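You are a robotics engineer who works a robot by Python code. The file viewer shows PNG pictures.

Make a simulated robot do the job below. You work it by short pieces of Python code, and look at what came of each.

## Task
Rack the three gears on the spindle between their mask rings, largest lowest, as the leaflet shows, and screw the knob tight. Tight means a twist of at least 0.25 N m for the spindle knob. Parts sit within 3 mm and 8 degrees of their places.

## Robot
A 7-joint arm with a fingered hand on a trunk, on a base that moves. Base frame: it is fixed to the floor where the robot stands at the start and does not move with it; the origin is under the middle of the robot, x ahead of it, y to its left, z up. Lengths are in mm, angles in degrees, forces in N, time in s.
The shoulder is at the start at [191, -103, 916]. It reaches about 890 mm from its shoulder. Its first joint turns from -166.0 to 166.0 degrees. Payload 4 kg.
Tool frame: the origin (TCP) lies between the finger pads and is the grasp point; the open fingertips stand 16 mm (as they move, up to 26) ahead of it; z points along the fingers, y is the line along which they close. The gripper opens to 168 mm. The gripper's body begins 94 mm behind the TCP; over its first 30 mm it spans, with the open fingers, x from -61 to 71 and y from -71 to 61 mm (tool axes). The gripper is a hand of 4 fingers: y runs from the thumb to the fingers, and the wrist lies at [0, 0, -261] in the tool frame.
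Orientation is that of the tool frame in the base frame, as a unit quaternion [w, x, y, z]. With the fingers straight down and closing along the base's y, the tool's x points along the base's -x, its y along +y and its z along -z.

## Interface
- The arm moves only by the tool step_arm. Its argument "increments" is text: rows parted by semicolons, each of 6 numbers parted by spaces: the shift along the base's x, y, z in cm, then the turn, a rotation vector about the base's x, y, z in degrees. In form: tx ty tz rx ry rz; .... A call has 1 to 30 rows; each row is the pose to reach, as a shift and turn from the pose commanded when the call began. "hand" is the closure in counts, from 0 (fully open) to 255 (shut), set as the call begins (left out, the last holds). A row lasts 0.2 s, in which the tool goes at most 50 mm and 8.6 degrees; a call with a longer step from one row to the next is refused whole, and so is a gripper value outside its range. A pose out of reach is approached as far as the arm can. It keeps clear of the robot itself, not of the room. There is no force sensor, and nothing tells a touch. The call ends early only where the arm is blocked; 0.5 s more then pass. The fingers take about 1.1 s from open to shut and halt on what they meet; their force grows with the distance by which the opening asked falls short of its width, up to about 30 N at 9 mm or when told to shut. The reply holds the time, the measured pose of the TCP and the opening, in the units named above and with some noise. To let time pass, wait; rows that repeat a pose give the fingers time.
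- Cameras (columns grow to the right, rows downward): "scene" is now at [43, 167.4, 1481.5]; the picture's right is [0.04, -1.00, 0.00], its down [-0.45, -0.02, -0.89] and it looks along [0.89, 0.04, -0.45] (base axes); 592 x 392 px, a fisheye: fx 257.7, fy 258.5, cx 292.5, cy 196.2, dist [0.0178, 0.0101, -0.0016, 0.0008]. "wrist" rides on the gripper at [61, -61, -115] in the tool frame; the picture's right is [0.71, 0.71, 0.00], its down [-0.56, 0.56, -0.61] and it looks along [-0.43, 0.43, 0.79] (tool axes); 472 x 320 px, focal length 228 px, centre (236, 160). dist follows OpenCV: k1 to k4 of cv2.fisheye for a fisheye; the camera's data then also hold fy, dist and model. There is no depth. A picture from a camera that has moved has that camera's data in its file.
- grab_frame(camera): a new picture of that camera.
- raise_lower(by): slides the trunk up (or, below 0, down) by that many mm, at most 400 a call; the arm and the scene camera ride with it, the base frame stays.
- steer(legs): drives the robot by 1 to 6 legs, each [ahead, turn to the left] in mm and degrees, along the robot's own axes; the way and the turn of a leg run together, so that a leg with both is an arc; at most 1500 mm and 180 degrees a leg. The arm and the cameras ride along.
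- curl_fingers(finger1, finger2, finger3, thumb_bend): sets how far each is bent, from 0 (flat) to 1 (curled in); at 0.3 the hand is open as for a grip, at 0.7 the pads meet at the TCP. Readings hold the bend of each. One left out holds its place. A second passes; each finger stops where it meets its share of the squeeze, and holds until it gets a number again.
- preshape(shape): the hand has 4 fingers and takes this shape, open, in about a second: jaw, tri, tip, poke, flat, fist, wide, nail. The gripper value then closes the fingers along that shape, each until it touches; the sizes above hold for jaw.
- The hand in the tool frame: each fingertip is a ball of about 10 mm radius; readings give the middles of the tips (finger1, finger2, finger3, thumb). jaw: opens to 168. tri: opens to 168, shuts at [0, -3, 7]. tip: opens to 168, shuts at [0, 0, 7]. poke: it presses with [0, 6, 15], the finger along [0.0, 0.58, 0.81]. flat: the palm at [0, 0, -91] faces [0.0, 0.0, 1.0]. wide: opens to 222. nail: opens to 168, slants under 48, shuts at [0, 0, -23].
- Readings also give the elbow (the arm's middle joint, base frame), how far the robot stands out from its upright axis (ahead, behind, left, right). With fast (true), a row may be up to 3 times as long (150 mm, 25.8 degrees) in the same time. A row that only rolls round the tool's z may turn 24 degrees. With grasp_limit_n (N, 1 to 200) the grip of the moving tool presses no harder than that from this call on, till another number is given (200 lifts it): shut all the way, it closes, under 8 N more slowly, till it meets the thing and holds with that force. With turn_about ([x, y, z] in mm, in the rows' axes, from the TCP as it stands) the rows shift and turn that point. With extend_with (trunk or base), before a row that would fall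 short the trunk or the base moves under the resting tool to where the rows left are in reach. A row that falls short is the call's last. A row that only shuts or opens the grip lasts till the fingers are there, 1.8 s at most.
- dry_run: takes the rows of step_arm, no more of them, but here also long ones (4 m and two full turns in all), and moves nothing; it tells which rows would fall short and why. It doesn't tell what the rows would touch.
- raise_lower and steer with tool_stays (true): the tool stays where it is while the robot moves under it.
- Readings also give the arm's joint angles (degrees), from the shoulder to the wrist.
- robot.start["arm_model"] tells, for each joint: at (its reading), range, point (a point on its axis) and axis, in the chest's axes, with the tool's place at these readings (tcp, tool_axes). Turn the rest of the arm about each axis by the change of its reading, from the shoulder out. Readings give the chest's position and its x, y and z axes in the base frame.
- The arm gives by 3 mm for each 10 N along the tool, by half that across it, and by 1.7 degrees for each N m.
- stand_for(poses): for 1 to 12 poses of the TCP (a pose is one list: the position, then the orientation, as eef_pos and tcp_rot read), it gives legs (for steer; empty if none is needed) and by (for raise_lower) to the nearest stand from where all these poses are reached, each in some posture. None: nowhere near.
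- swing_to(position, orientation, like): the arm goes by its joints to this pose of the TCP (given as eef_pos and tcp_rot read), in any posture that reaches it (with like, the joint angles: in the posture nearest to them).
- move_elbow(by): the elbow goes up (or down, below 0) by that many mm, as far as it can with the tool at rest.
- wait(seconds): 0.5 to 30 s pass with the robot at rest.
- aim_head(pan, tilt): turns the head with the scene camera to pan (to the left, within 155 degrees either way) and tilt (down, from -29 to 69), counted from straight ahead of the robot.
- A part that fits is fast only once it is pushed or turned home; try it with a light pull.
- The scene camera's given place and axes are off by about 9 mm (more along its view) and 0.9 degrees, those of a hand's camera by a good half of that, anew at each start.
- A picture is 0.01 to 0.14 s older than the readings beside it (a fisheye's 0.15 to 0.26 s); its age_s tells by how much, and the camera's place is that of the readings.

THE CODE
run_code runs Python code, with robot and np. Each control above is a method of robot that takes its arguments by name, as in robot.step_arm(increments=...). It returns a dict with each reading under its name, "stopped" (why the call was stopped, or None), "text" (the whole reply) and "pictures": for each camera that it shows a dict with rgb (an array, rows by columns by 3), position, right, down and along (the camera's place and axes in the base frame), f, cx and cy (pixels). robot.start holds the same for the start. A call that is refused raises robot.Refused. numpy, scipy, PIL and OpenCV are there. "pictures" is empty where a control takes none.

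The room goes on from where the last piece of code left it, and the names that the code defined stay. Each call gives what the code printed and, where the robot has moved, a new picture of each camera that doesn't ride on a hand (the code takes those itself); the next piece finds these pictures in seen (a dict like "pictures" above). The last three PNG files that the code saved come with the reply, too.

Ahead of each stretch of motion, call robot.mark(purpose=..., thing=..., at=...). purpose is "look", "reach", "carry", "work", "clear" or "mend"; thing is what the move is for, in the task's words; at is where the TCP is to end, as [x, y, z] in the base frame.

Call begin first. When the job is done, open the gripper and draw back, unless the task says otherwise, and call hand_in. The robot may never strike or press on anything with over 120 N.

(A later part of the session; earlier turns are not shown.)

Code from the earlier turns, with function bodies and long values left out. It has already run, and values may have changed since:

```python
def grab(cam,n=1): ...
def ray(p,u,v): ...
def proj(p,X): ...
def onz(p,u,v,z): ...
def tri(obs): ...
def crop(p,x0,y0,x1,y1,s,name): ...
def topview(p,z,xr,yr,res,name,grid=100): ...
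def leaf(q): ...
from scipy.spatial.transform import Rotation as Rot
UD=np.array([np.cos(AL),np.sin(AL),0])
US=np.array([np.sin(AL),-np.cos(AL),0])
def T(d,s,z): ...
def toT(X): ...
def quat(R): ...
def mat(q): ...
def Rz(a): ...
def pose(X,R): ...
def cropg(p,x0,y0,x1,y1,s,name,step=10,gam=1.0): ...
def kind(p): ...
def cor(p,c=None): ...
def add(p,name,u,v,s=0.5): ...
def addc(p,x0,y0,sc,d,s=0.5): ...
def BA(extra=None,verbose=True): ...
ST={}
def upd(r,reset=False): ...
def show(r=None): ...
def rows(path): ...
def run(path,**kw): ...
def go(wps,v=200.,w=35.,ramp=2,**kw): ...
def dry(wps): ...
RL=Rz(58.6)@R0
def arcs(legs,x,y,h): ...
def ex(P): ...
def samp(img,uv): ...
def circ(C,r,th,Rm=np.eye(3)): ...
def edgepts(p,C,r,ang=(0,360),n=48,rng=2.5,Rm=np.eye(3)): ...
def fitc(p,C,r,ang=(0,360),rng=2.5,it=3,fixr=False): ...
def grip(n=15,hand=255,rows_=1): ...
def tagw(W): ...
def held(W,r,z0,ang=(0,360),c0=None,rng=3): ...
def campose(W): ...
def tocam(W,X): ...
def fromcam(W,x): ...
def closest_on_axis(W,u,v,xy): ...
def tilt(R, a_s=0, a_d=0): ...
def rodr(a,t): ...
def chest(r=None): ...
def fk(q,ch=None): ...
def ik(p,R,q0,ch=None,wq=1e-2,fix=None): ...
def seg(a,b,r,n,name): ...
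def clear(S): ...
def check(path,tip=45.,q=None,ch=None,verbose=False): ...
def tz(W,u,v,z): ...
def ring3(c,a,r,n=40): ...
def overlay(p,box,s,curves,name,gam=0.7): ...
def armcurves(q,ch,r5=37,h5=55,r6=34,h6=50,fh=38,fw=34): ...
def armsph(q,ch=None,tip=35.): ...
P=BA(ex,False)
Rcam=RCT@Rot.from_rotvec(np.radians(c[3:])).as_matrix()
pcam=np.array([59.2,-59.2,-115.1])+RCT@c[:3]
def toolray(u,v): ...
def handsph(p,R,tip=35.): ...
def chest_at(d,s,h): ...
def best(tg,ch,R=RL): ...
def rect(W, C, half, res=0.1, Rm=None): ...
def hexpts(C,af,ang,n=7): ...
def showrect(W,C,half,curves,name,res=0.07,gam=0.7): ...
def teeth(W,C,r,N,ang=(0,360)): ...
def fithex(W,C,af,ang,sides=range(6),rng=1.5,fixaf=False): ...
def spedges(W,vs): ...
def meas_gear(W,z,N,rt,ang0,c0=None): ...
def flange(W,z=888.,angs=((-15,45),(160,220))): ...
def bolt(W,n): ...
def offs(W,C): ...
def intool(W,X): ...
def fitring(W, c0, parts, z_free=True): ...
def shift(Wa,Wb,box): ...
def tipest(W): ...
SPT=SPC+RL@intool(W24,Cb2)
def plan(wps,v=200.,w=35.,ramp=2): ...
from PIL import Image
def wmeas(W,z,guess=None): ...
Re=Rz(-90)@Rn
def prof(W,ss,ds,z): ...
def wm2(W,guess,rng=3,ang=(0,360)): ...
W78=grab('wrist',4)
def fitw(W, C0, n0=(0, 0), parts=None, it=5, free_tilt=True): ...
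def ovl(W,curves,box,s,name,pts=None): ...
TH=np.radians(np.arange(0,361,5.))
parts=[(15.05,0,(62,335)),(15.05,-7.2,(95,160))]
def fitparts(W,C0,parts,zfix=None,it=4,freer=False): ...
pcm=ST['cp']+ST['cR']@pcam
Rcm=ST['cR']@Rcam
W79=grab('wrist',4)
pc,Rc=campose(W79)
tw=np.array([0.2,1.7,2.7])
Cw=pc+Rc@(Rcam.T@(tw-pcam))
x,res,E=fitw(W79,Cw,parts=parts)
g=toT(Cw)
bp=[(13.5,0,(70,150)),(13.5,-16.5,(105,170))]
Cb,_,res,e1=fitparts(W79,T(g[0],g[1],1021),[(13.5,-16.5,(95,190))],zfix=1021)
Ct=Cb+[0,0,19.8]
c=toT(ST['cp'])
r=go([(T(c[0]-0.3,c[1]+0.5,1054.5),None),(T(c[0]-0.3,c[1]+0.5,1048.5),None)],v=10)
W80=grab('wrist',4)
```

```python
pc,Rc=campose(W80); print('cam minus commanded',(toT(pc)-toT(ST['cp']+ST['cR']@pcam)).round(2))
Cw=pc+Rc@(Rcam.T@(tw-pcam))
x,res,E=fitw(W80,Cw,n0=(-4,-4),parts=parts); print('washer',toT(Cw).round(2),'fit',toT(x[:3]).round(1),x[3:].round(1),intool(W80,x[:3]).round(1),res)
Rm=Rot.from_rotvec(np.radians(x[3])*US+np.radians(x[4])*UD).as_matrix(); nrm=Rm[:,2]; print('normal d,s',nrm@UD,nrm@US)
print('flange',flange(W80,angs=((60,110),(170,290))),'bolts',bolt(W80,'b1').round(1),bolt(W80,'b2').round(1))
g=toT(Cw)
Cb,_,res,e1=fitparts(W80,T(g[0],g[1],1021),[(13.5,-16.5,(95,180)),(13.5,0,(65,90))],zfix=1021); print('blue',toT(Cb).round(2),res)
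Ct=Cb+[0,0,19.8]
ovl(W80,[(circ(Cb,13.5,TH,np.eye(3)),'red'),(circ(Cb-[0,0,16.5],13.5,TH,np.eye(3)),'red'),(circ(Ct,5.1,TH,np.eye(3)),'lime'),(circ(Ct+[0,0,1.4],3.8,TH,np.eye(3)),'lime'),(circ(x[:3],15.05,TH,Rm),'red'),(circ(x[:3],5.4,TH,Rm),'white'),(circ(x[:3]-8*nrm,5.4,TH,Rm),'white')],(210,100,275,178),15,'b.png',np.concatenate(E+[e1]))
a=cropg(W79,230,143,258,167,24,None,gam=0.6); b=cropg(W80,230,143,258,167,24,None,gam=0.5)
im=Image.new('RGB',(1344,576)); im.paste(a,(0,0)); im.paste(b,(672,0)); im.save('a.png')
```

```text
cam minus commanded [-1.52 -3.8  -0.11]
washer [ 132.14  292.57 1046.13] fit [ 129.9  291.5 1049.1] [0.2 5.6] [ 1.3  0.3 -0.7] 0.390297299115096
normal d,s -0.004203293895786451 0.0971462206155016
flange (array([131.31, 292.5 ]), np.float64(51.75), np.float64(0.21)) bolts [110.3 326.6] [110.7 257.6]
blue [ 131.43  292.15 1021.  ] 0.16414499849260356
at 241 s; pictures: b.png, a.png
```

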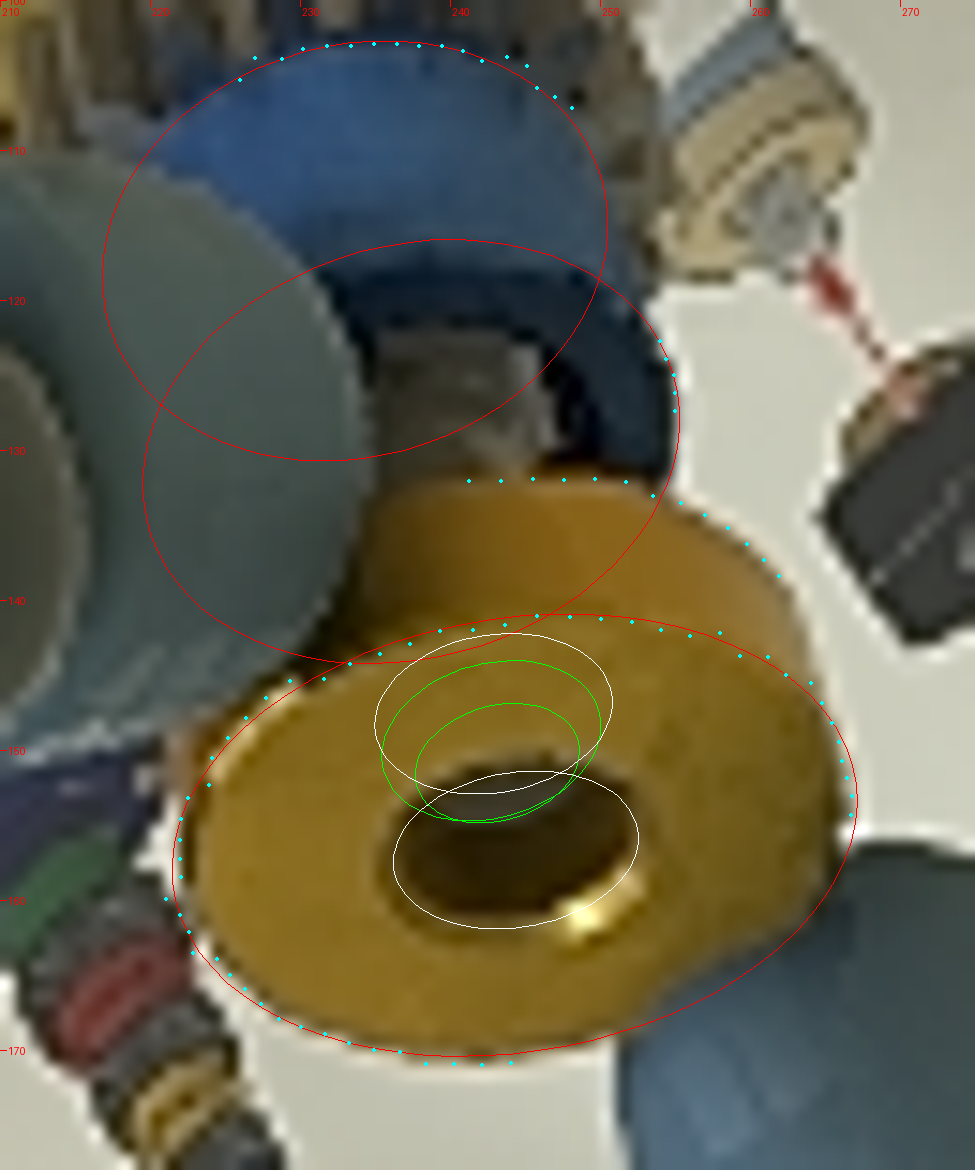

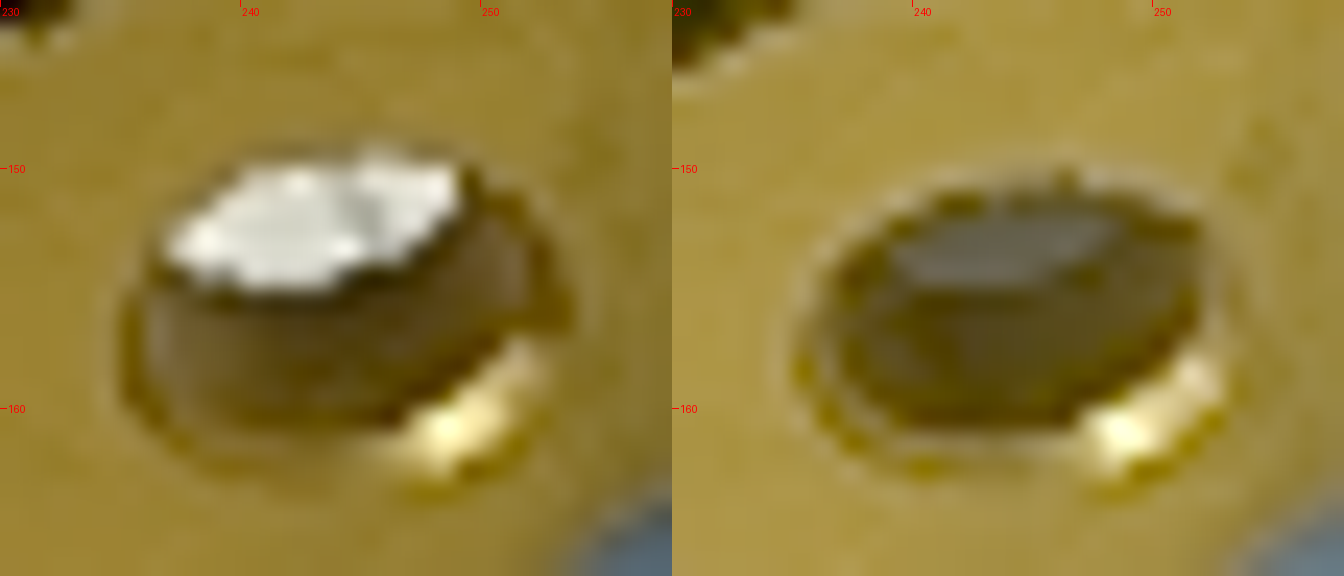

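```python
c=toT(ST['cp'])
r=go([(T(c[0]-0.2,c[1]-0.7,1048.0),None),(T(c[0]-0.2,c[1]-0.7,1041.5),None)],v=[4,12]); print(r['fingertips'])
W81=grab('wrist',4)
cropg(W81,195,85,285,185,11,'b.png',gam=0.8)
```

```text
t 242.8 pos [509.5, 632.8, 1042.0] T [ 131.7  295.5 1042. ] cmd-err [0.4 0.5 0.5] [ 0.  -0.  -0.2] w 27.0 J [28.8, -103.0, -29.9, 137.6, 38.8, 66.8, 50.6] elbT [   6.  560. 1346.] trunk [-581.0, 9.0] stopped None
[[98.0, 0.4, 5.1], [-0.8, 23.0, 7.2], [-96.8, 0.2, 4.8], [0.0, -20.9, 6.0]]
at 243 s; pictures: scene, b.png
```

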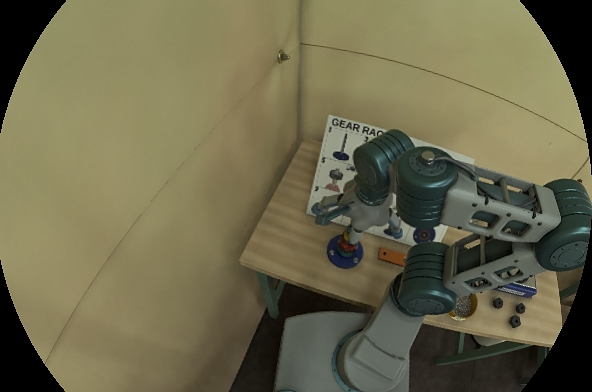

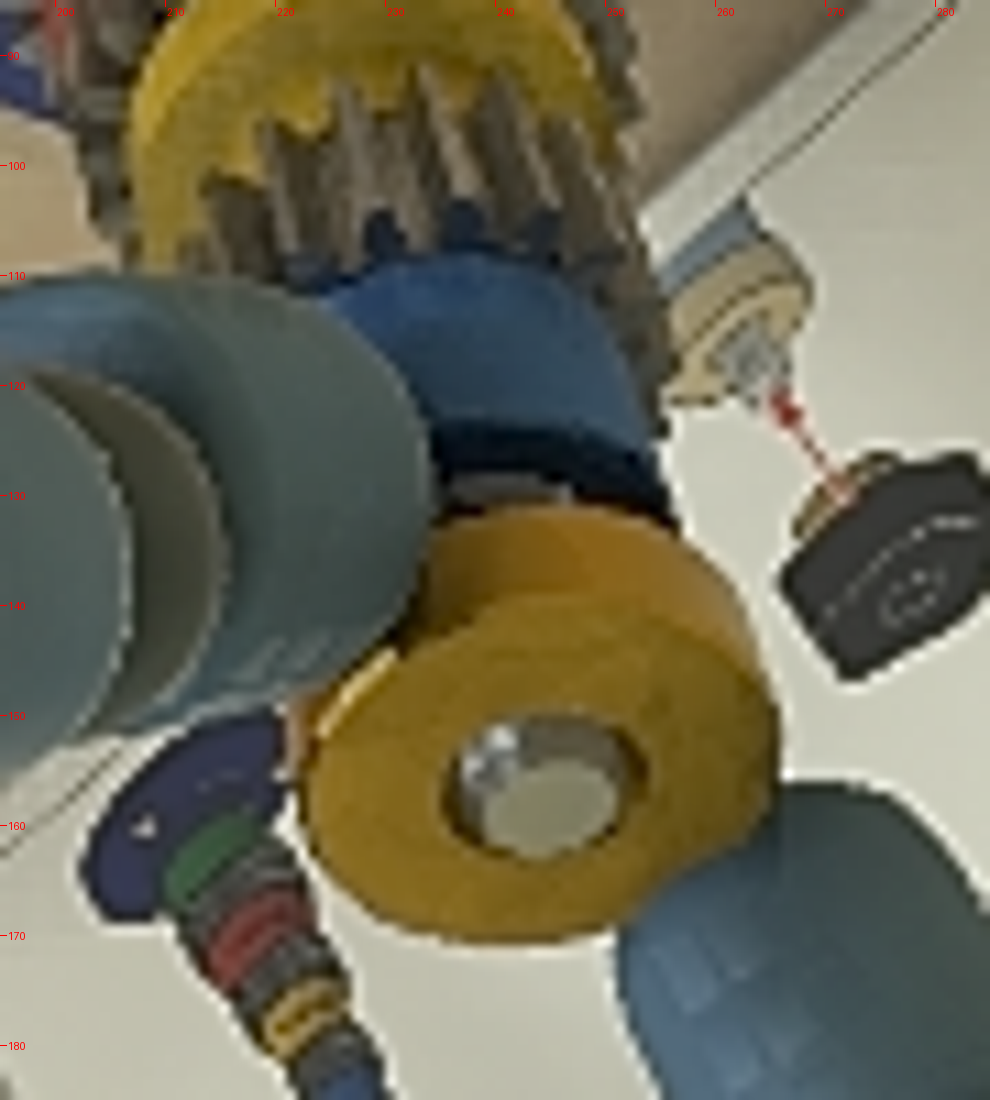

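```python
c=toT(ST['cp'])
r=go([(T(c[0],c[1],1036.3),None)],v=15); print(r['fingertips'])
W82=grab('wrist',2)
robot.mark(purpose='clear',thing='brass washer',at=T(125,320,1085).round().tolist())
r=upd(robot.preshape(shape='jaw')); show(); print(r['fingertips'])
W83=grab('wrist',4)
a=cropg(W82,195,85,285,185,7,None,gam=0.8); b=cropg(W83,195,85,285,185,7,None,gam=0.8)
im=Image.new('RGB',(1260,700)); im.paste(a,(0,0)); im.paste(b,(630,0)); im.save('b.png')
cropg(W83,0,0,472,320,3,'a.png',step=20,gam=0.8)
```

```text
t 243.7 pos [511.2, 633.8, 1037.2] T [ 133.6  294.9 1037.2] cmd-err [2.1 1.5 0.9] [ 0.  -0.  -0.1] w 27.0 J [28.7, -102.4, -30.0, 138.5, 37.4, 66.0, 51.6] elbT [   4.  559. 1343.] trunk [-581.0, 9.0] stopped None
[[98.0, 0.4, 5.1], [-0.8, 23.0, 7.2], [-96.8, 0.2, 4.8], [0.0, -20.9, 6.0]]
t 244.6 pos [511.2, 633.7, 1037.4] T [ 133.6  295.  1037.4] cmd-err [2.1 1.4 1.1] [ 0.1  0.1 -0.1] w 167.8 J [28.7, -102.5, -30.0, 138.5, 37.4, 66.1, 51.6] elbT [   4.  560. 1341.] trunk [-581.0, 9.0] stopped None
[[93.9, 0.3, 7.1], [0.1, 90.6, 8.0], [-93.0, 0.5, 6.9], [0.5, -91.1, 7.9]]
at 245 s; pictures: scene, b.png, a.png
```

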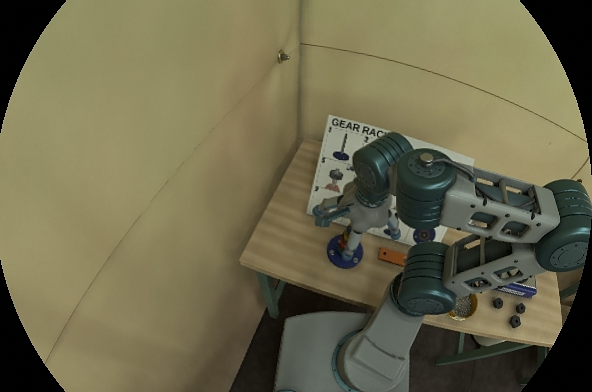

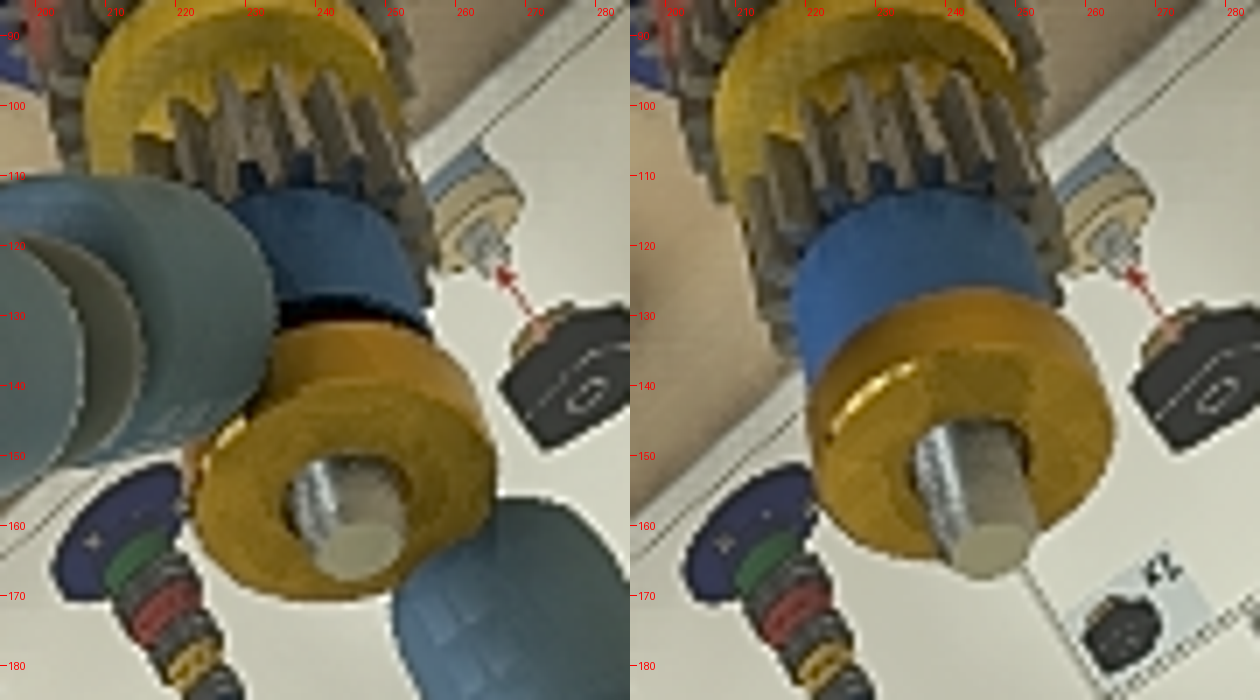

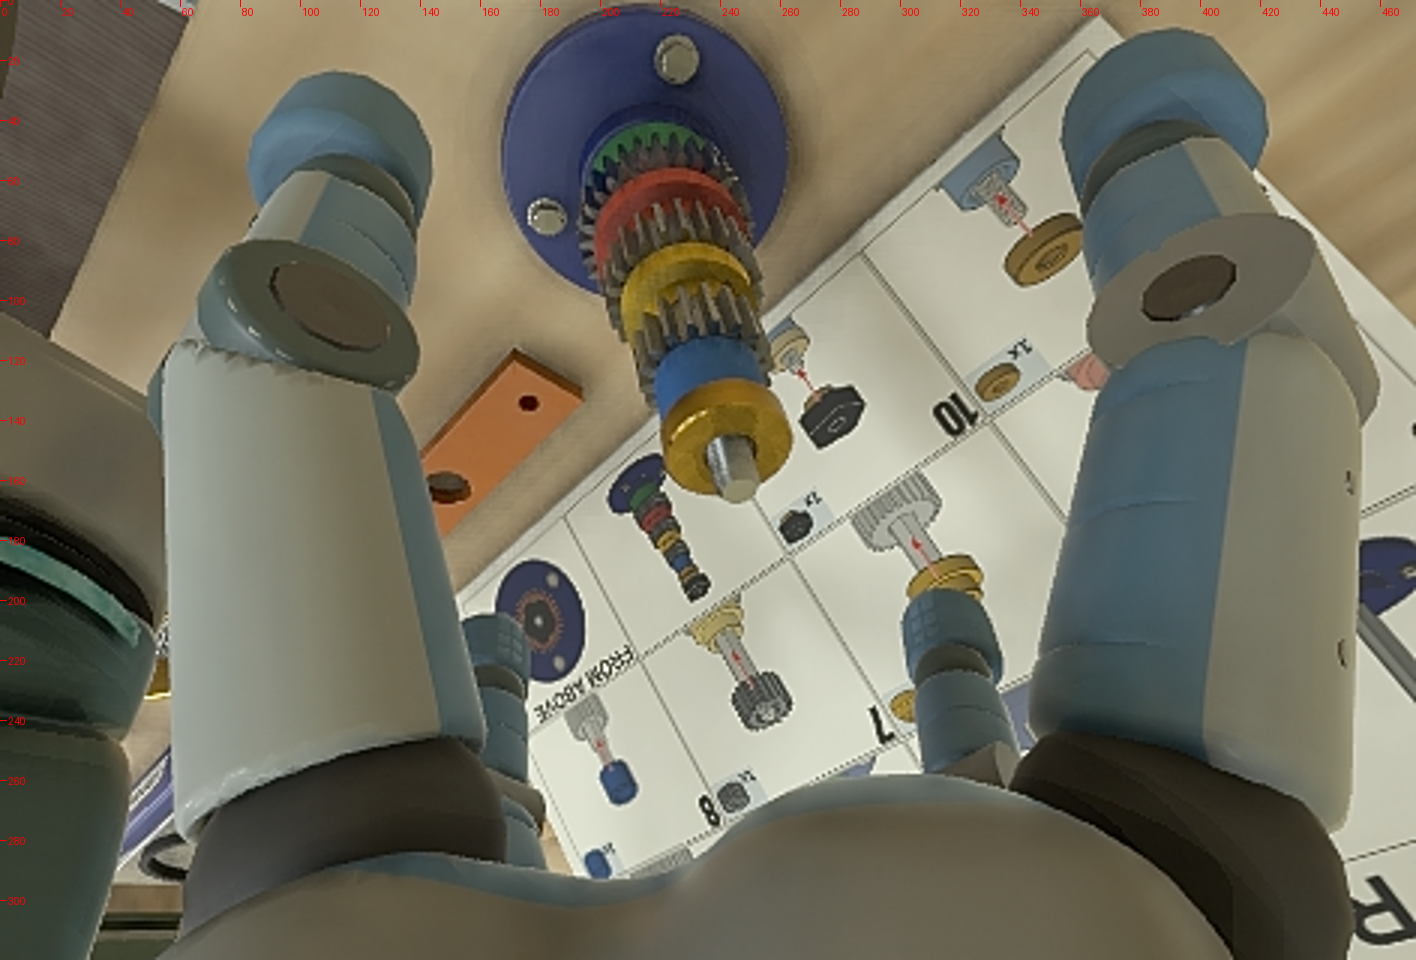

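```python
Rk=Rz(-35)@RL
wps=[(T(133,297,1088),Rz(8)@Re),(T(195,480,1115),Rz(45)@Re),(T(85,730,1090),Rz(85)@Re),(T(48,868,1010),Rk),(T(48,878,950),Rk)]
path=plan(wps,v=[120,220,220,200,150],w=38); print(len(path))
print(robot.dry_run(increments=rows(path))['text'])
q=check(path,39,verbose=True)
```

```text
22
every row is in reach
fingertips at the last pose, as now bent (base frame): [[480.0, 10.0, 943.0], [530.0, 131.0, 942.0], [651.0, 85.0, 943.0], [603.0, -36.0, 943.0]]
0 [ 131.  296. 1042.] [  29. -100.  -30.  137.   35.   68.   50.] 0.0 {'lwall': (211, 'cam'), 'bwall': (397, 'finger'), 'table': (137, 'tip'), 'leaf': (109, 'tip'), 'post': (305, 'upper'), 'spindle': (19, 'tip')}
1 [ 132.  296. 1059.] [ 31. -92. -28. 132.  26.  72.  45.] 0.0 {'lwall': (214, 'finger'), 'bwall': (392, 'finger'), 'table': (157, 'tip'), 'leaf': (115, 'tip'), 'post': (309, 'upper'), 'spindle': (21, 'tip')}
2 [ 135.  302. 1079.] [ 35. -83. -25. 124.  11.  79.  42.] 0.0 {'lwall': (220, 'finger'), 'bwall': (385, 'finger'), 'table': (176, 'upper'), 'leaf': (121, 'finger'), 'post': (313, 'upper'), 'spindle': (26, 'tip')}
3 [ 142.  324. 1091.] [ 40. -77. -23. 121.   1.  83.  36.] 0.0 {'lwall': (243, 'finger'), 'bwall': (377, 'finger'), 'table': (176, 'upper'), 'leaf': (118, 'finger'), 'post': (309, 'upper'), 'spindle': (26, 'tip')}
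4 [ 155.  360. 1097.] [ 46. -75. -24. 120.   1.  84.  21.] 0.0 {'lwall': (282, 'finger'), 'bwall': (367, 'finger'), 'table': (176, 'upper'), 'leaf': (113, 'finger'), 'post': (305, 'upper'), 'spindle': (39, 'tip')}
5 [ 167.  396. 1103.] [ 51. -72. -23. 118.   0.  85.   6.] 0.0 {'lwall': (321, 'finger'), 'bwall': (359, 'finger'), 'table': (176, 'upper'), 'leaf': (108, 'finger'), 'post': (301, 'upper'), 'spindle': (69, 'tip')}
6 [ 179.  433. 1108.] [ 57. -69. -21. 116.   0.  85. -10.] 0.0 {'lwall': (363, 'finger'), 'bwall': (351, 'finger'), 'table': (176, 'upper'), 'leaf': (103, 'tip'), 'post': (278, 'finger'), 'spindle': (106, 'tip')}
7 [ 187.  469. 1112.] [ 62. -67. -19. 113.  -0.  86. -25.] 0.0 {'lwall': (404, 'finger'), 'bwall': (348, 'finger'), 'table': (176, 'upper'), 'leaf': (101, 'tip'), 'post': (249, 'finger'), 'spindle': (143, 'tip')}
8 [ 182.  508. 1112.] [ 68. -65. -19. 113.  -0.  86. -39.] 0.0 {'lwall': (442, 'finger'), 'bwall': (352, 'finger'), 'table': (176, 'upper'), 'leaf': (104, 'tip'), 'post': (217, 'finger'), 'spindle': (180, 'tip')}
9 [ 166.  546. 1108.] [ 74. -64. -20. 115.  -1.  85. -52.] 0.0 {'lwall': (475, 'finger'), 'bwall': (363, 'finger'), 'table': (176, 'upper'), 'leaf': (114, 'tip'), 'post': (182, 'finger'), 'spindle': (213, 'finger')}
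10 [ 148.  586. 1104.] [ 80. -63. -20. 116.  -1.  84. -66.] 0.0 {'lwall': (500, 'elbow'), 'bwall': (377, 'finger'), 'table': (176, 'upper'), 'leaf': (130, 'tip'), 'post': (149, 'finger'), 'spindle': (236, 'finger')}
11 [ 131.  626. 1100.] [ 87. -61. -19. 116.  -1.  83. -80.] 0.0 {'lwall': (499, 'elbow'), 'bwall': (391, 'finger'), 'table': (176, 'upper'), 'leaf': (153, 'tip'), 'post': (116, 'finger'), 'spindle': (265, 'finger')}
12 [ 114.  664. 1097.] [ 93. -59. -17. 115.  -1.  82. -94.] 0.0 {'lwall': (500, 'elbow'), 'bwall': (406, 'finger'), 'table': (176, 'upper'), 'leaf': (179, 'tip'), 'post': (88, 'finger'), 'spindle': (297, 'finger')}
13 [  97.  704. 1092.] [  98.  -57.  -14.  113.   -0.   81. -109.] 0.0 {'lwall': (504, 'elbow'), 'bwall': (421, 'finger'), 'table': (176, 'upper'), 'leaf': (209, 'finger'), 'post': (64, 'finger'), 'spindle': (333, 'finger')}
14 [  83.  739. 1082.] [ 102.  -55.  -10.  111.   -0.   79. -120.] 0.0 {'lwall': (513, 'elbow'), 'bwall': (434, 'finger'), 'table': (176, 'upper'), 'leaf': (233, 'finger'), 'post': (50, 'finger'), 'spindle': (353, 'upper')}
15 [  73.  774. 1065.] [ 106.  -52.   -5.  110.   -0.   75. -130.] 0.0 {'lwall': (527, 'elbow'), 'bwall': (444, 'finger'), 'table': (168, 'tip'), 'leaf': (255, 'finger'), 'post': (48, 'finger'), 'spindle': (360, 'upper')}
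16 [  65.  806. 1046.] [ 108.  -50.   -0.  108.   -0.   72. -138.] 0.0 {'lwall': (539, 'upper'), 'bwall': (453, 'finger'), 'table': (150, 'tip'), 'leaf': (275, 'finger'), 'post': (58, 'finger'), 'spindle': (365, 'upper')}
17 [  56.  839. 1027.] [ 110.  -48.    6.  105.   -0.   69. -146.] 0.0 {'lwall': (538, 'upper'), 'bwall': (462, 'finger'), 'table': (130, 'tip'), 'leaf': (298, 'finger'), 'post': (77, 'finger'), 'spindle': (368, 'upper')}
18 [  50.  862. 1005.] [ 111.  -46.   10.  104.   -0.   66. -151.] 0.0 {'lwall': (538, 'upper'), 'bwall': (468, 'finger'), 'table': (109, 'tip'), 'leaf': (311, 'finger'), 'post': (93, 'finger'), 'spindle': (370, 'upper')}
19 [ 48. 873. 978.] [ 112.  -46.   14.  105.   -0.   61. -153.] 0.0 {'lwall': (538, 'upper'), 'bwall': (470, 'finger'), 'table': (81, 'tip'), 'leaf': (311, 'finger'), 'post': (89, 'finger'), 'spindle': (372, 'upper')}
20 [ 48. 877. 957.] [ 112.  -46.   16.  106.   -0.   58. -153.] 0.0 {'lwall': (538, 'upper'), 'bwall': (470, 'finger'), 'table': (61, 'tip'), 'leaf': (307, 'finger'), 'post': (88, 'finger'), 'spindle': (372, 'upper')}
21 [ 48. 878. 950.] [ 112.  -46.   17.  106.   -0.   57. -153.] 0.0 {'lwall': (537, 'upper'), 'bwall': (470, 'finger'), 'table': (54, 'tip'), 'leaf': (305, 'finger'), 'post': (87, 'finger'), 'spindle': (372, 'upper')}
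ikerr 0.0 q [ 112.  -46.   17.  106.   -0.   57. -153.] {'lwall': (211, 'cam', 0), 'bwall': (348, 'finger', 7), 'table': (54, 'tip', 21), 'leaf': (101, 'tip', 7), 'post': (48, 'finger', 15), 'spindle': (19, 'tip', 0)}
at 245 s; pictures: scene
```

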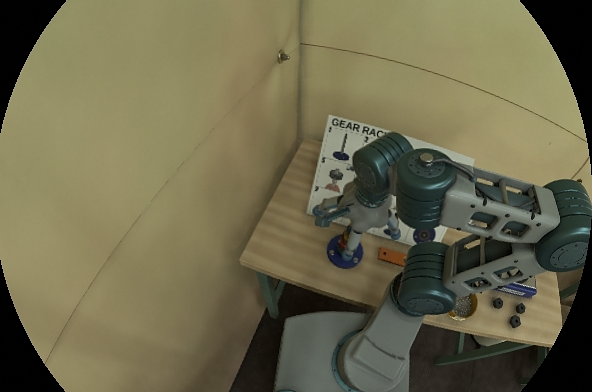

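```python
robot.mark(purpose='reach',thing='spindle knob',at=T(48,878,901).round().tolist())
r=run(path,hand=168); print(r['fingertips'])
W84=grab('wrist',4)
cropg(W84,0,0,472,320,3,'a.png',step=20,gam=0.7)
uv=proj(cor(W84),P['kA'])[0]; u,v=uv.round().astype(int); print(uv)
cropg(W84,u-45,v-45,u+45,v+45,11,'b.png',gam=0.5)
```

```text
t 249.5 pos [565.7, 46.5, 951.4] T [ 48.5 878.5 951.4] cmd-err [ 0.6 -0.4  1.4] [ 0.2 -0.1 -0.1] w 58.3 J [111.3, -44.7, 17.0, 106.1, -0.2, 56.9, -153.4] elbT [-104.  671. 1341.] trunk [-581.0, 9.0] stopped None
[[38.3, -0.1, 7.5], [-0.9, 37.5, 6.7], [-38.1, 0.4, 7.6], [-0.4, -38.8, 6.6]]
[240.15348193 121.78589153]
at 249 s; pictures: scene, a.png, b.png
```

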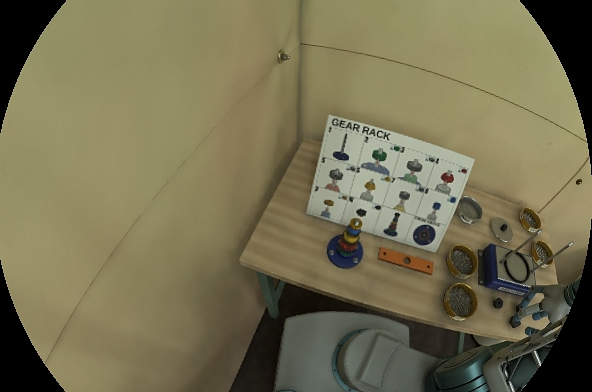

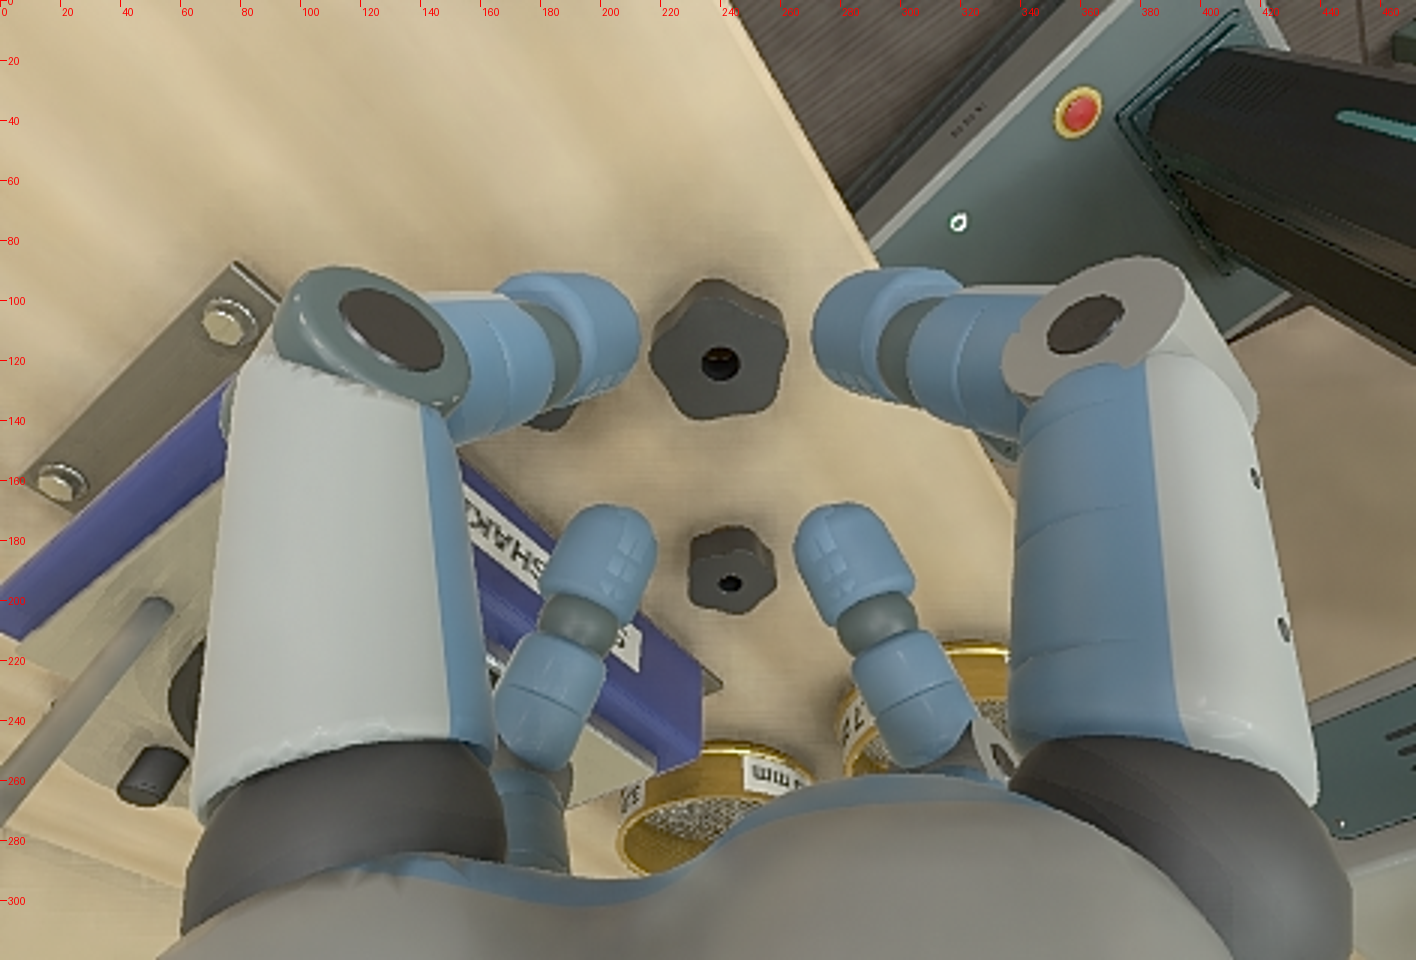

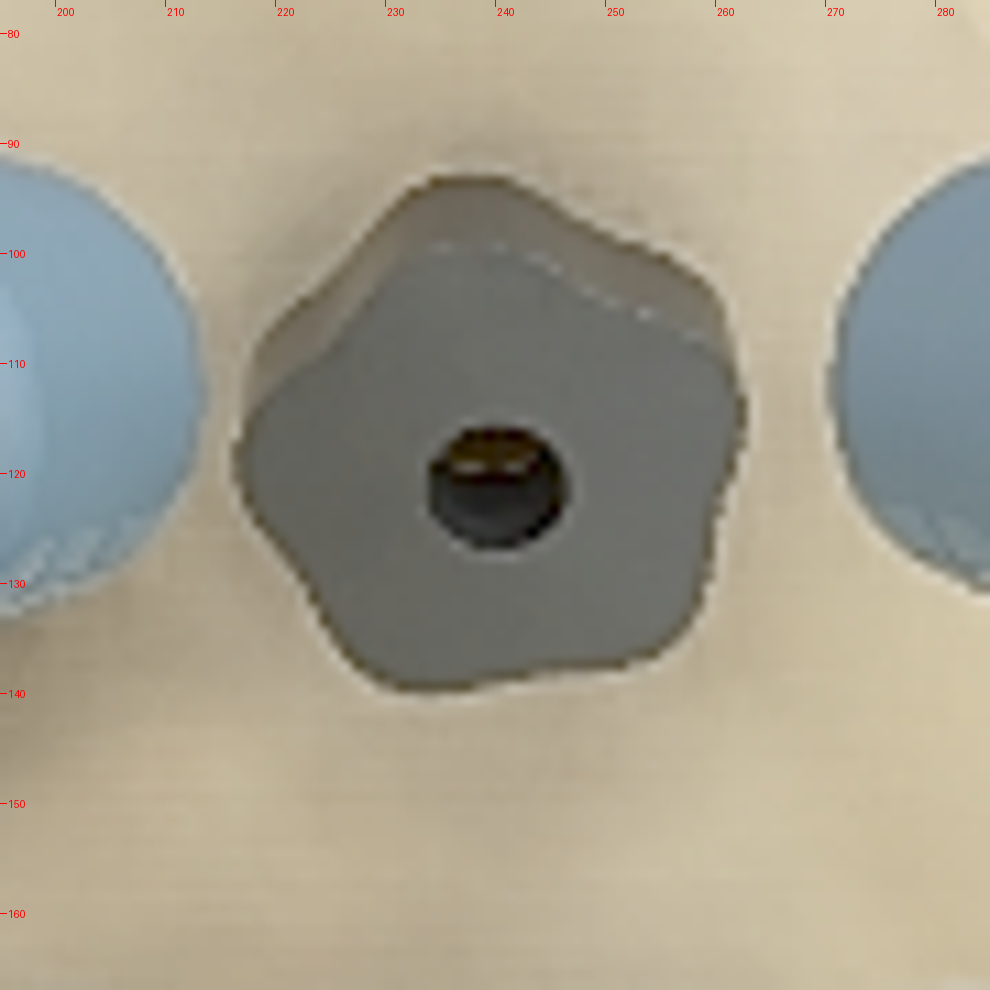

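```python
Ck,rk,res,px=fitc(W84,onz(cor(W84),240,121.2,900.5),5.2,rng=1.5)
o=offs(W84,Ck); print('knob',toT(Ck).round(1),rk,res,px,'offs',o.round(1))
c=toT(ST['cp'])
r=go([(T(c[0]+o[0],c[1]+o[1],930),None),(T(c[0]+o[0],c[1]+o[1],900.5),None)],v=[80,60]); print(r['fingertips'])
W85=grab('wrist',4)
Ck,rk,res,px=fitc(W85,Ck,5.2,rng=3); o=offs(W85,Ck); print('knob',toT(Ck).round(1),rk,res,px,'offs',o.round(1),intool(W85,Ck).round(1))
cropg(W85,150,70,330,230,7,'b.png',gam=0.6)
```

```text
knob [ 48.  878.6 900.5] 5.335246594676836 0.08688304447668749 [240.26481928 121.46586326] offs [  0.9   0.8 -49.2]
t 251.1 pos [566.3, 47.0, 900.8] T [ 49.2 878.2 900.8] cmd-err [0.2 0.7 0.3] [ 0.1 -0.1 -0.1] w 58.3 J [111.1, -44.6, 22.5, 109.4, -0.1, 48.2, -153.4] elbT [ -93.  689. 1325.] trunk [-581.0, 9.0] stopped None
[[38.3, -0.1, 7.5], [-0.9, 37.5, 6.7], [-38.1, 0.4, 7.6], [-0.4, -38.8, 6.6]]
knob [ 48.5 878.2 900.5] 5.392350795413848 0.0780338118447732 [243.15849133 156.85644891] offs [-0.2  0.2  0.2] [-0.2  0.6  0.9]
at 251 s; pictures: scene, b.png
```

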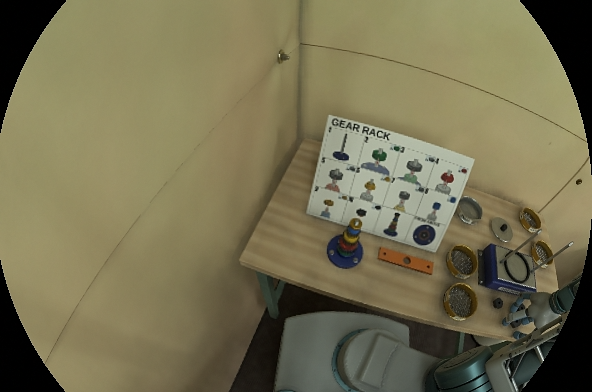

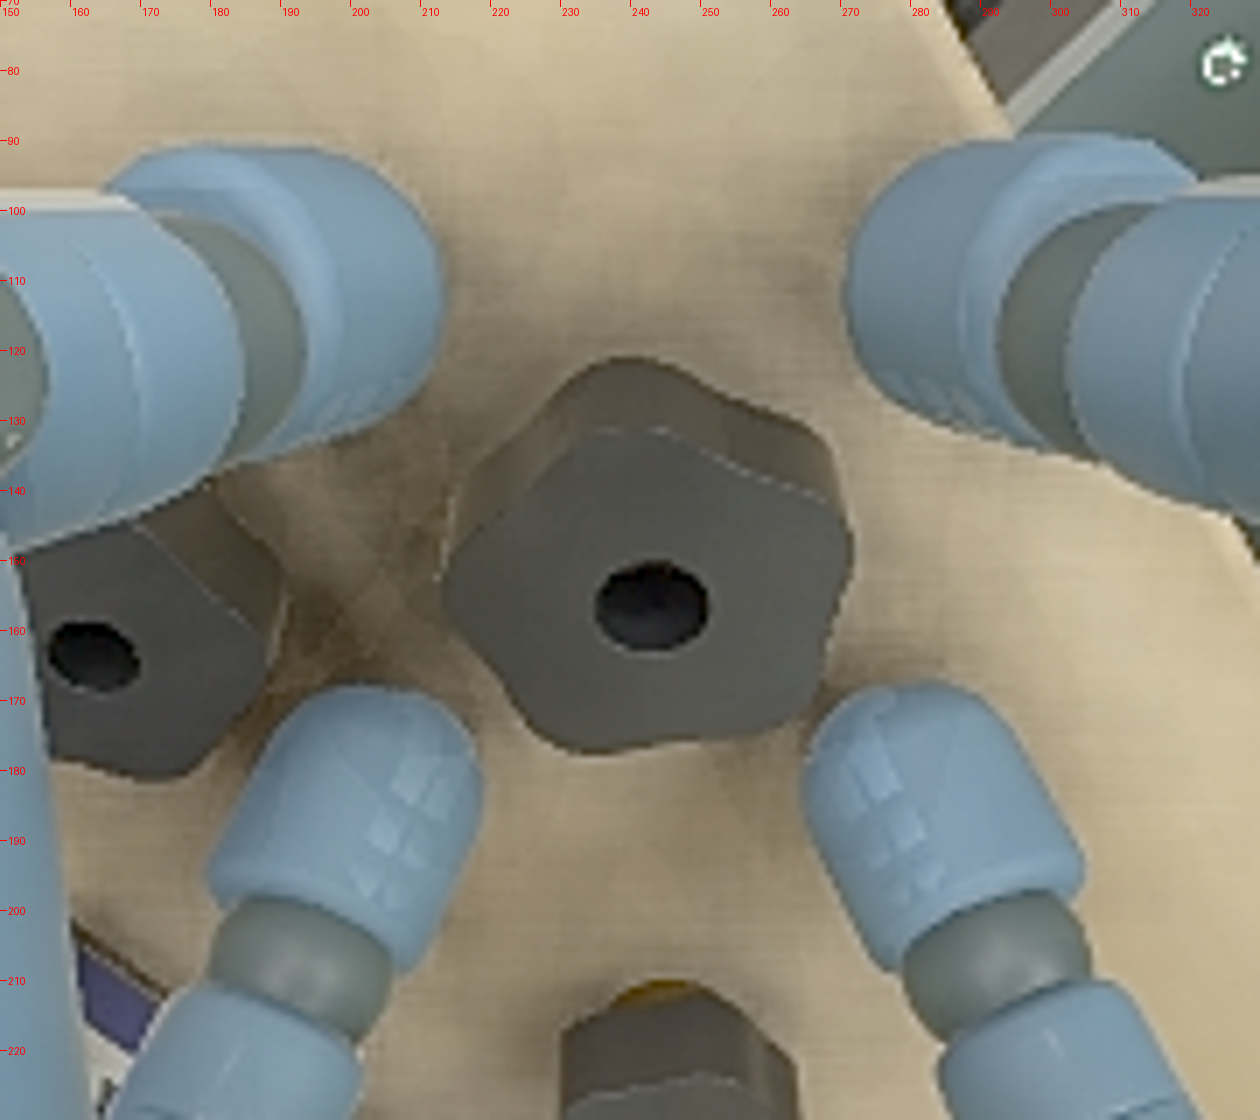

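```python
r=grip(15)
W86=grab('wrist',4)
Ck,rk,res,px=fitc(W86,Ck,5.3,rng=3); print('knob',toT(Ck).round(1),rk,res,px,intool(W86,Ck).round(1))
robot.mark(purpose='carry',thing='spindle knob',at=[511,634,1060])
c=toT(ST['cp'])
r=go([(T(c[0],c[1],945),None)],v=80); print(r['fingertips'])
W87=grab('wrist',4)
print(shift(W86,W87,(228,140,260,172)))
a=cropg(W86,185,100,305,210,6,None,gam=0.6); b=cropg(W87,185,100,305,210,6,None,gam=0.6)
im=Image.new('RGB',(1440,660)); im.paste(a,(0,0)); im.paste(b,(720,0)); im.save('b.png')
```

```text
t 252.6 pos [566.2, 46.8, 900.5] T [ 49.  878.4 900.5] cmd-err [0.1 0.5 0. ] [ 0.1 -0.1 -0.1] w 37.4 J [111.1, -44.6, 22.5, 109.3, -0.1, 48.1, -153.4] elbT [ -90.  690. 1325.] trunk [-581.0, 9.0] stopped None
[[25.2, 0.1, 6.1], [0.0, 26.1, 6.2], [-25.5, 0.8, 5.8], [0.0, -26.6, 5.5]] [0.63, 0.63, 0.63, 0.61]
knob [ 49.2 878.4 900.5] 5.3936467845238605 0.07332353127456592 [242.08141664 157.66053595] [-1.   0.5  0.6]
t 254.1 pos [566.0, 47.5, 945.1] T [ 49.  877.6 945.1] cmd-err [-0.1  1.2  0.1] [ 0.  -0.1 -0.2] w 37.4 J [110.3, -43.5, 17.2, 106.9, -0.1, 55.8, -153.6] elbT [-106.  674. 1338.] trunk [-581.0, 9.0] stopped None
[[25.2, 0.1, 6.1], [0.0, 26.1, 6.2], [-25.5, 0.8, 5.8], [-0.3, -26.2, 5.0]]
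(array([-0.03,  0.2 ], dtype=float32), 0.982)
at 254 s; pictures: scene, b.png
```

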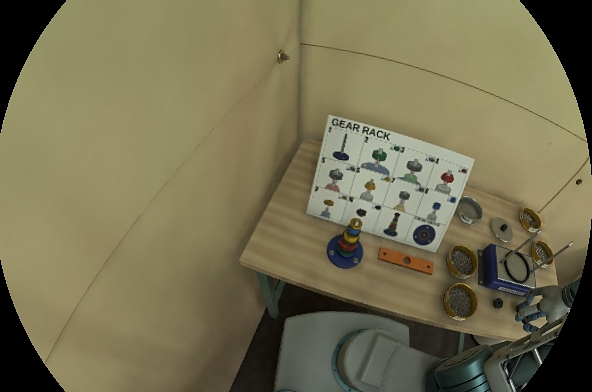

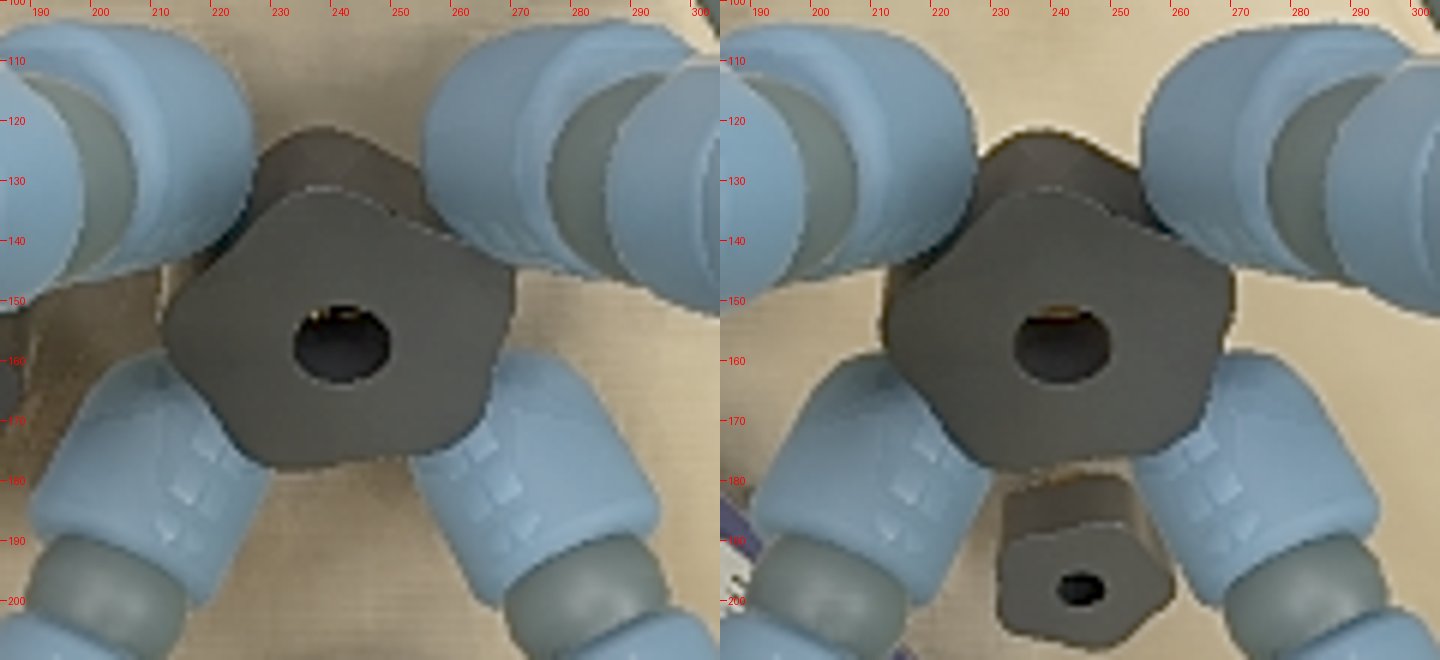

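```python
tk=np.array([-1.0,0.6,0.5])
Rs=Rz(82)@RL
off=Rs@tk; tgt=np.array([SPT[0]-off[0],SPT[1]-off[1],1083.]); print(toT(tgt))
wps=[(T(52,866,1015),Rz(1)@Rk),(T(85,730,1095),Rz(18)@Rk),(T(195,480,1118),Rz(78)@Rk),(T(142,315,1097),Rz(112)@Rk),(tgt,Rs)]
path=plan(wps,v=[150,220,220,200,80],w=40); print(len(path))
print(robot.dry_run(increments=rows(path))['text'])
q=check(path,27,verbose=True)
```

```text
[ 135.4158171   294.74974278 1083.        ]
22
every row is in reach
fingertips at the last pose, as now bent (base frame): [[533.0, 619.0, 1077.0], [497.0, 615.0, 1077.0], [495.0, 651.0, 1077.0], [530.0, 655.0, 1078.0]]
0 [ 49. 877. 952.] [ 110.  -44.   16.  107.    0.   57. -154.] 0.0 {'lwall': (538, 'upper'), 'bwall': (476, 'finger'), 'table': (56, 'tip'), 'leaf': (309, 'finger'), 'post': (91, 'finger'), 'spindle': (370, 'upper')}
1 [ 50. 874. 973.] [ 110.  -44.   14.  105.    0.   60. -154.] 0.0 {'lwall': (538, 'upper'), 'bwall': (475, 'finger'), 'table': (76, 'tip'), 'leaf': (312, 'finger'), 'post': (93, 'finger'), 'spindle': (369, 'upper')}
2 [  52.  866. 1001.] [ 109.  -44.   11.  104.    0.   65. -154.] 0.0 {'lwall': (539, 'upper'), 'bwall': (473, 'finger'), 'table': (105, 'tip'), 'leaf': (315, 'finger'), 'post': (96, 'finger'), 'spindle': (368, 'upper')}
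3 [  57.  844. 1026.] [ 109.  -46.    6.  105.    0.   69. -154.] 0.0 {'lwall': (539, 'upper'), 'bwall': (469, 'finger'), 'table': (130, 'tip'), 'leaf': (299, 'finger'), 'post': (82, 'finger'), 'spindle': (367, 'upper')}
4 [  65.  811. 1047.] [ 108.  -49.    1.  107.    0.   73. -153.] 0.0 {'lwall': (539, 'upper'), 'bwall': (462, 'finger'), 'table': (151, 'tip'), 'leaf': (272, 'finger'), 'post': (65, 'finger'), 'spindle': (365, 'upper')}
5 [  74.  774. 1069.] [ 106.  -53.   -5.  108.    0.   76. -152.] 0.0 {'lwall': (529, 'elbow'), 'bwall': (455, 'finger'), 'table': (173, 'tip'), 'leaf': (245, 'finger'), 'post': (65, 'finger'), 'spindle': (362, 'upper')}
6 [  84.  740. 1087.] [ 104.  -57.   -9.  109.    0.   80. -151.] 0.0 {'lwall': (516, 'elbow'), 'bwall': (447, 'finger'), 'table': (176, 'upper'), 'leaf': (222, 'finger'), 'post': (77, 'finger'), 'spindle': (357, 'upper')}
7 [  96.  705. 1097.] [ 101.  -61.  -12.  110.    0.   82. -152.] 0.0 {'lwall': (509, 'elbow'), 'bwall': (439, 'finger'), 'table': (176, 'upper'), 'leaf': (198, 'finger'), 'post': (64, 'finger'), 'spindle': (351, 'upper')}
8 [ 111.  672. 1100.] [  98.  -64.  -14.  111.    0.   83. -152.] 0.0 {'lwall': (507, 'elbow'), 'bwall': (429, 'finger'), 'table': (176, 'upper'), 'leaf': (176, 'finger'), 'post': (70, 'finger'), 'spindle': (329, 'finger')}
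9 [ 125.  640. 1103.] [  94.  -68.  -15.  112.    0.   84. -153.] 0.0 {'lwall': (507, 'elbow'), 'bwall': (414, 'finger'), 'table': (176, 'upper'), 'leaf': (163, 'finger'), 'post': (93, 'finger'), 'spindle': (295, 'finger')}
10 [ 139.  607. 1106.] [  91.  -71.  -15.  111.    0.   84. -154.] 0.0 {'lwall': (509, 'elbow'), 'bwall': (394, 'finger'), 'table': (176, 'upper'), 'leaf': (152, 'tip'), 'post': (117, 'cam'), 'spindle': (261, 'finger')}
11 [ 154.  573. 1109.] [  87.  -74.  -15.  110.    0.   85. -155.] 0.0 {'lwall': (503, 'finger'), 'bwall': (376, 'finger'), 'table': (176, 'upper'), 'leaf': (127, 'finger'), 'post': (139, 'cam'), 'spindle': (230, 'finger')}
12 [ 168.  542. 1112.] [  83.  -76.  -14.  109.    0.   85. -157.] 0.0 {'lwall': (468, 'finger'), 'bwall': (359, 'finger'), 'table': (176, 'upper'), 'leaf': (111, 'finger'), 'post': (169, 'cam'), 'spindle': (203, 'finger')}
13 [ 182.  508. 1115.] [  79.  -78.  -12.  106.    0.   86. -159.] 0.0 {'lwall': (433, 'finger'), 'bwall': (341, 'cam'), 'table': (176, 'upper'), 'leaf': (99, 'finger'), 'post': (201, 'finger'), 'spindle': (178, 'finger')}
14 [ 188.  474. 1116.] [  75.  -81.  -11.  106.    0.   86. -160.] 0.0 {'lwall': (398, 'finger'), 'bwall': (325, 'cam'), 'table': (176, 'upper'), 'leaf': (93, 'finger'), 'post': (233, 'finger'), 'spindle': (152, 'finger')}
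15 [ 182.  439. 1113.] [  72.  -85.  -12.  107.    0.   85. -160.] 0.0 {'lwall': (363, 'finger'), 'bwall': (323, 'cam'), 'table': (176, 'upper'), 'leaf': (98, 'finger'), 'post': (268, 'finger'), 'spindle': (121, 'tip')}
16 [ 170.  401. 1108.] [  68.  -89.  -12.  108.   -0.   84. -160.] 0.0 {'lwall': (327, 'finger'), 'bwall': (328, 'cam'), 'table': (176, 'upper'), 'leaf': (107, 'finger'), 'post': (303, 'upper'), 'spindle': (86, 'tip')}
17 [ 158.  366. 1103.] [  64.  -93.  -12.  108.   -0.   83. -160.] 0.0 {'lwall': (294, 'finger'), 'bwall': (334, 'cam'), 'table': (176, 'upper'), 'leaf': (117, 'finger'), 'post': (301, 'upper'), 'spindle': (55, 'tip')}
18 [ 147.  331. 1098.] [  60.  -96.  -10.  108.   -0.   82. -160.] 0.0 {'lwall': (263, 'finger'), 'bwall': (342, 'cam'), 'table': (176, 'upper'), 'leaf': (127, 'finger'), 'post': (300, 'upper'), 'spindle': (33, 'tip')}
19 [ 140.  308. 1091.] [  58.  -98.   -9.  108.   -0.   81. -161.] 0.0 {'lwall': (242, 'finger'), 'bwall': (347, 'cam'), 'table': (176, 'upper'), 'leaf': (131, 'cam'), 'post': (300, 'upper'), 'spindle': (27, 'tip')}
20 [ 136.  298. 1085.] [  57.  -99.   -8.  109.   -0.   80. -161.] 0.0 {'lwall': (234, 'finger'), 'bwall': (350, 'cam'), 'table': (176, 'upper'), 'leaf': (130, 'cam'), 'post': (300, 'upper'), 'spindle': (25, 'tip')}
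21 [ 135.  295. 1083.] [  57.  -99.   -8.  109.   -0.   79. -162.] 0.0 {'lwall': (231, 'finger'), 'bwall': (351, 'cam'), 'table': (176, 'upper'), 'leaf': (130, 'cam'), 'post': (300, 'upper'), 'spindle': (25, 'tip')}
ikerr 0.0 q [  57.  -99.   -8.  109.   -0.   79. -162.] {'lwall': (231, 'finger', 21), 'bwall': (323, 'cam', 15), 'table': (56, 'tip', 0), 'leaf': (93, 'finger', 14), 'post': (64, 'finger', 7), 'spindle': (25, 'tip', 20)}
at 254 s; pictures: scene
```

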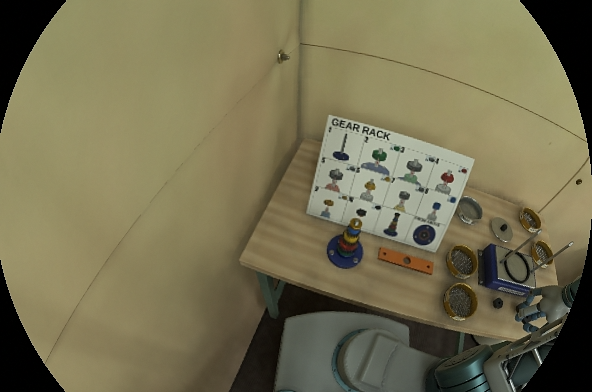

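```python
r=run(path); print(r['fingertips'], r['joints allow a turn about the tool\'s z of'])
W88=grab('wrist',4); print(shift(W87,W88,(228,140,260,172)))
cropg(W88,0,0,472,320,3,'a.png',step=20,gam=0.8)
cropg(W88,190,60,295,190,9,'b.png',gam=0.7)
```

```text
t 258.9 pos [513.6, 636.0, 1081.8] T [ 136.5  293.3 1081.8] cmd-err [ 0.7  1.6 -1.2] [ 0.  -0.3  0.1] w 37.2 J [51.3, -94.5, -11.3, 112.3, 1.4, 78.9, -162.5] elbT [ -25.  533. 1361.] trunk [-581.0, 9.0] stopped None
[[25.2, 0.1, 6.1], [0.3, 24.4, 5.9], [-25.5, 0.8, 5.8], [-0.3, -26.2, 5.0]] [340.0, -10.0]
(array([-0.48,  0.27], dtype=float32), 0.9)
at 259 s; pictures: scene, a.png, b.png
```

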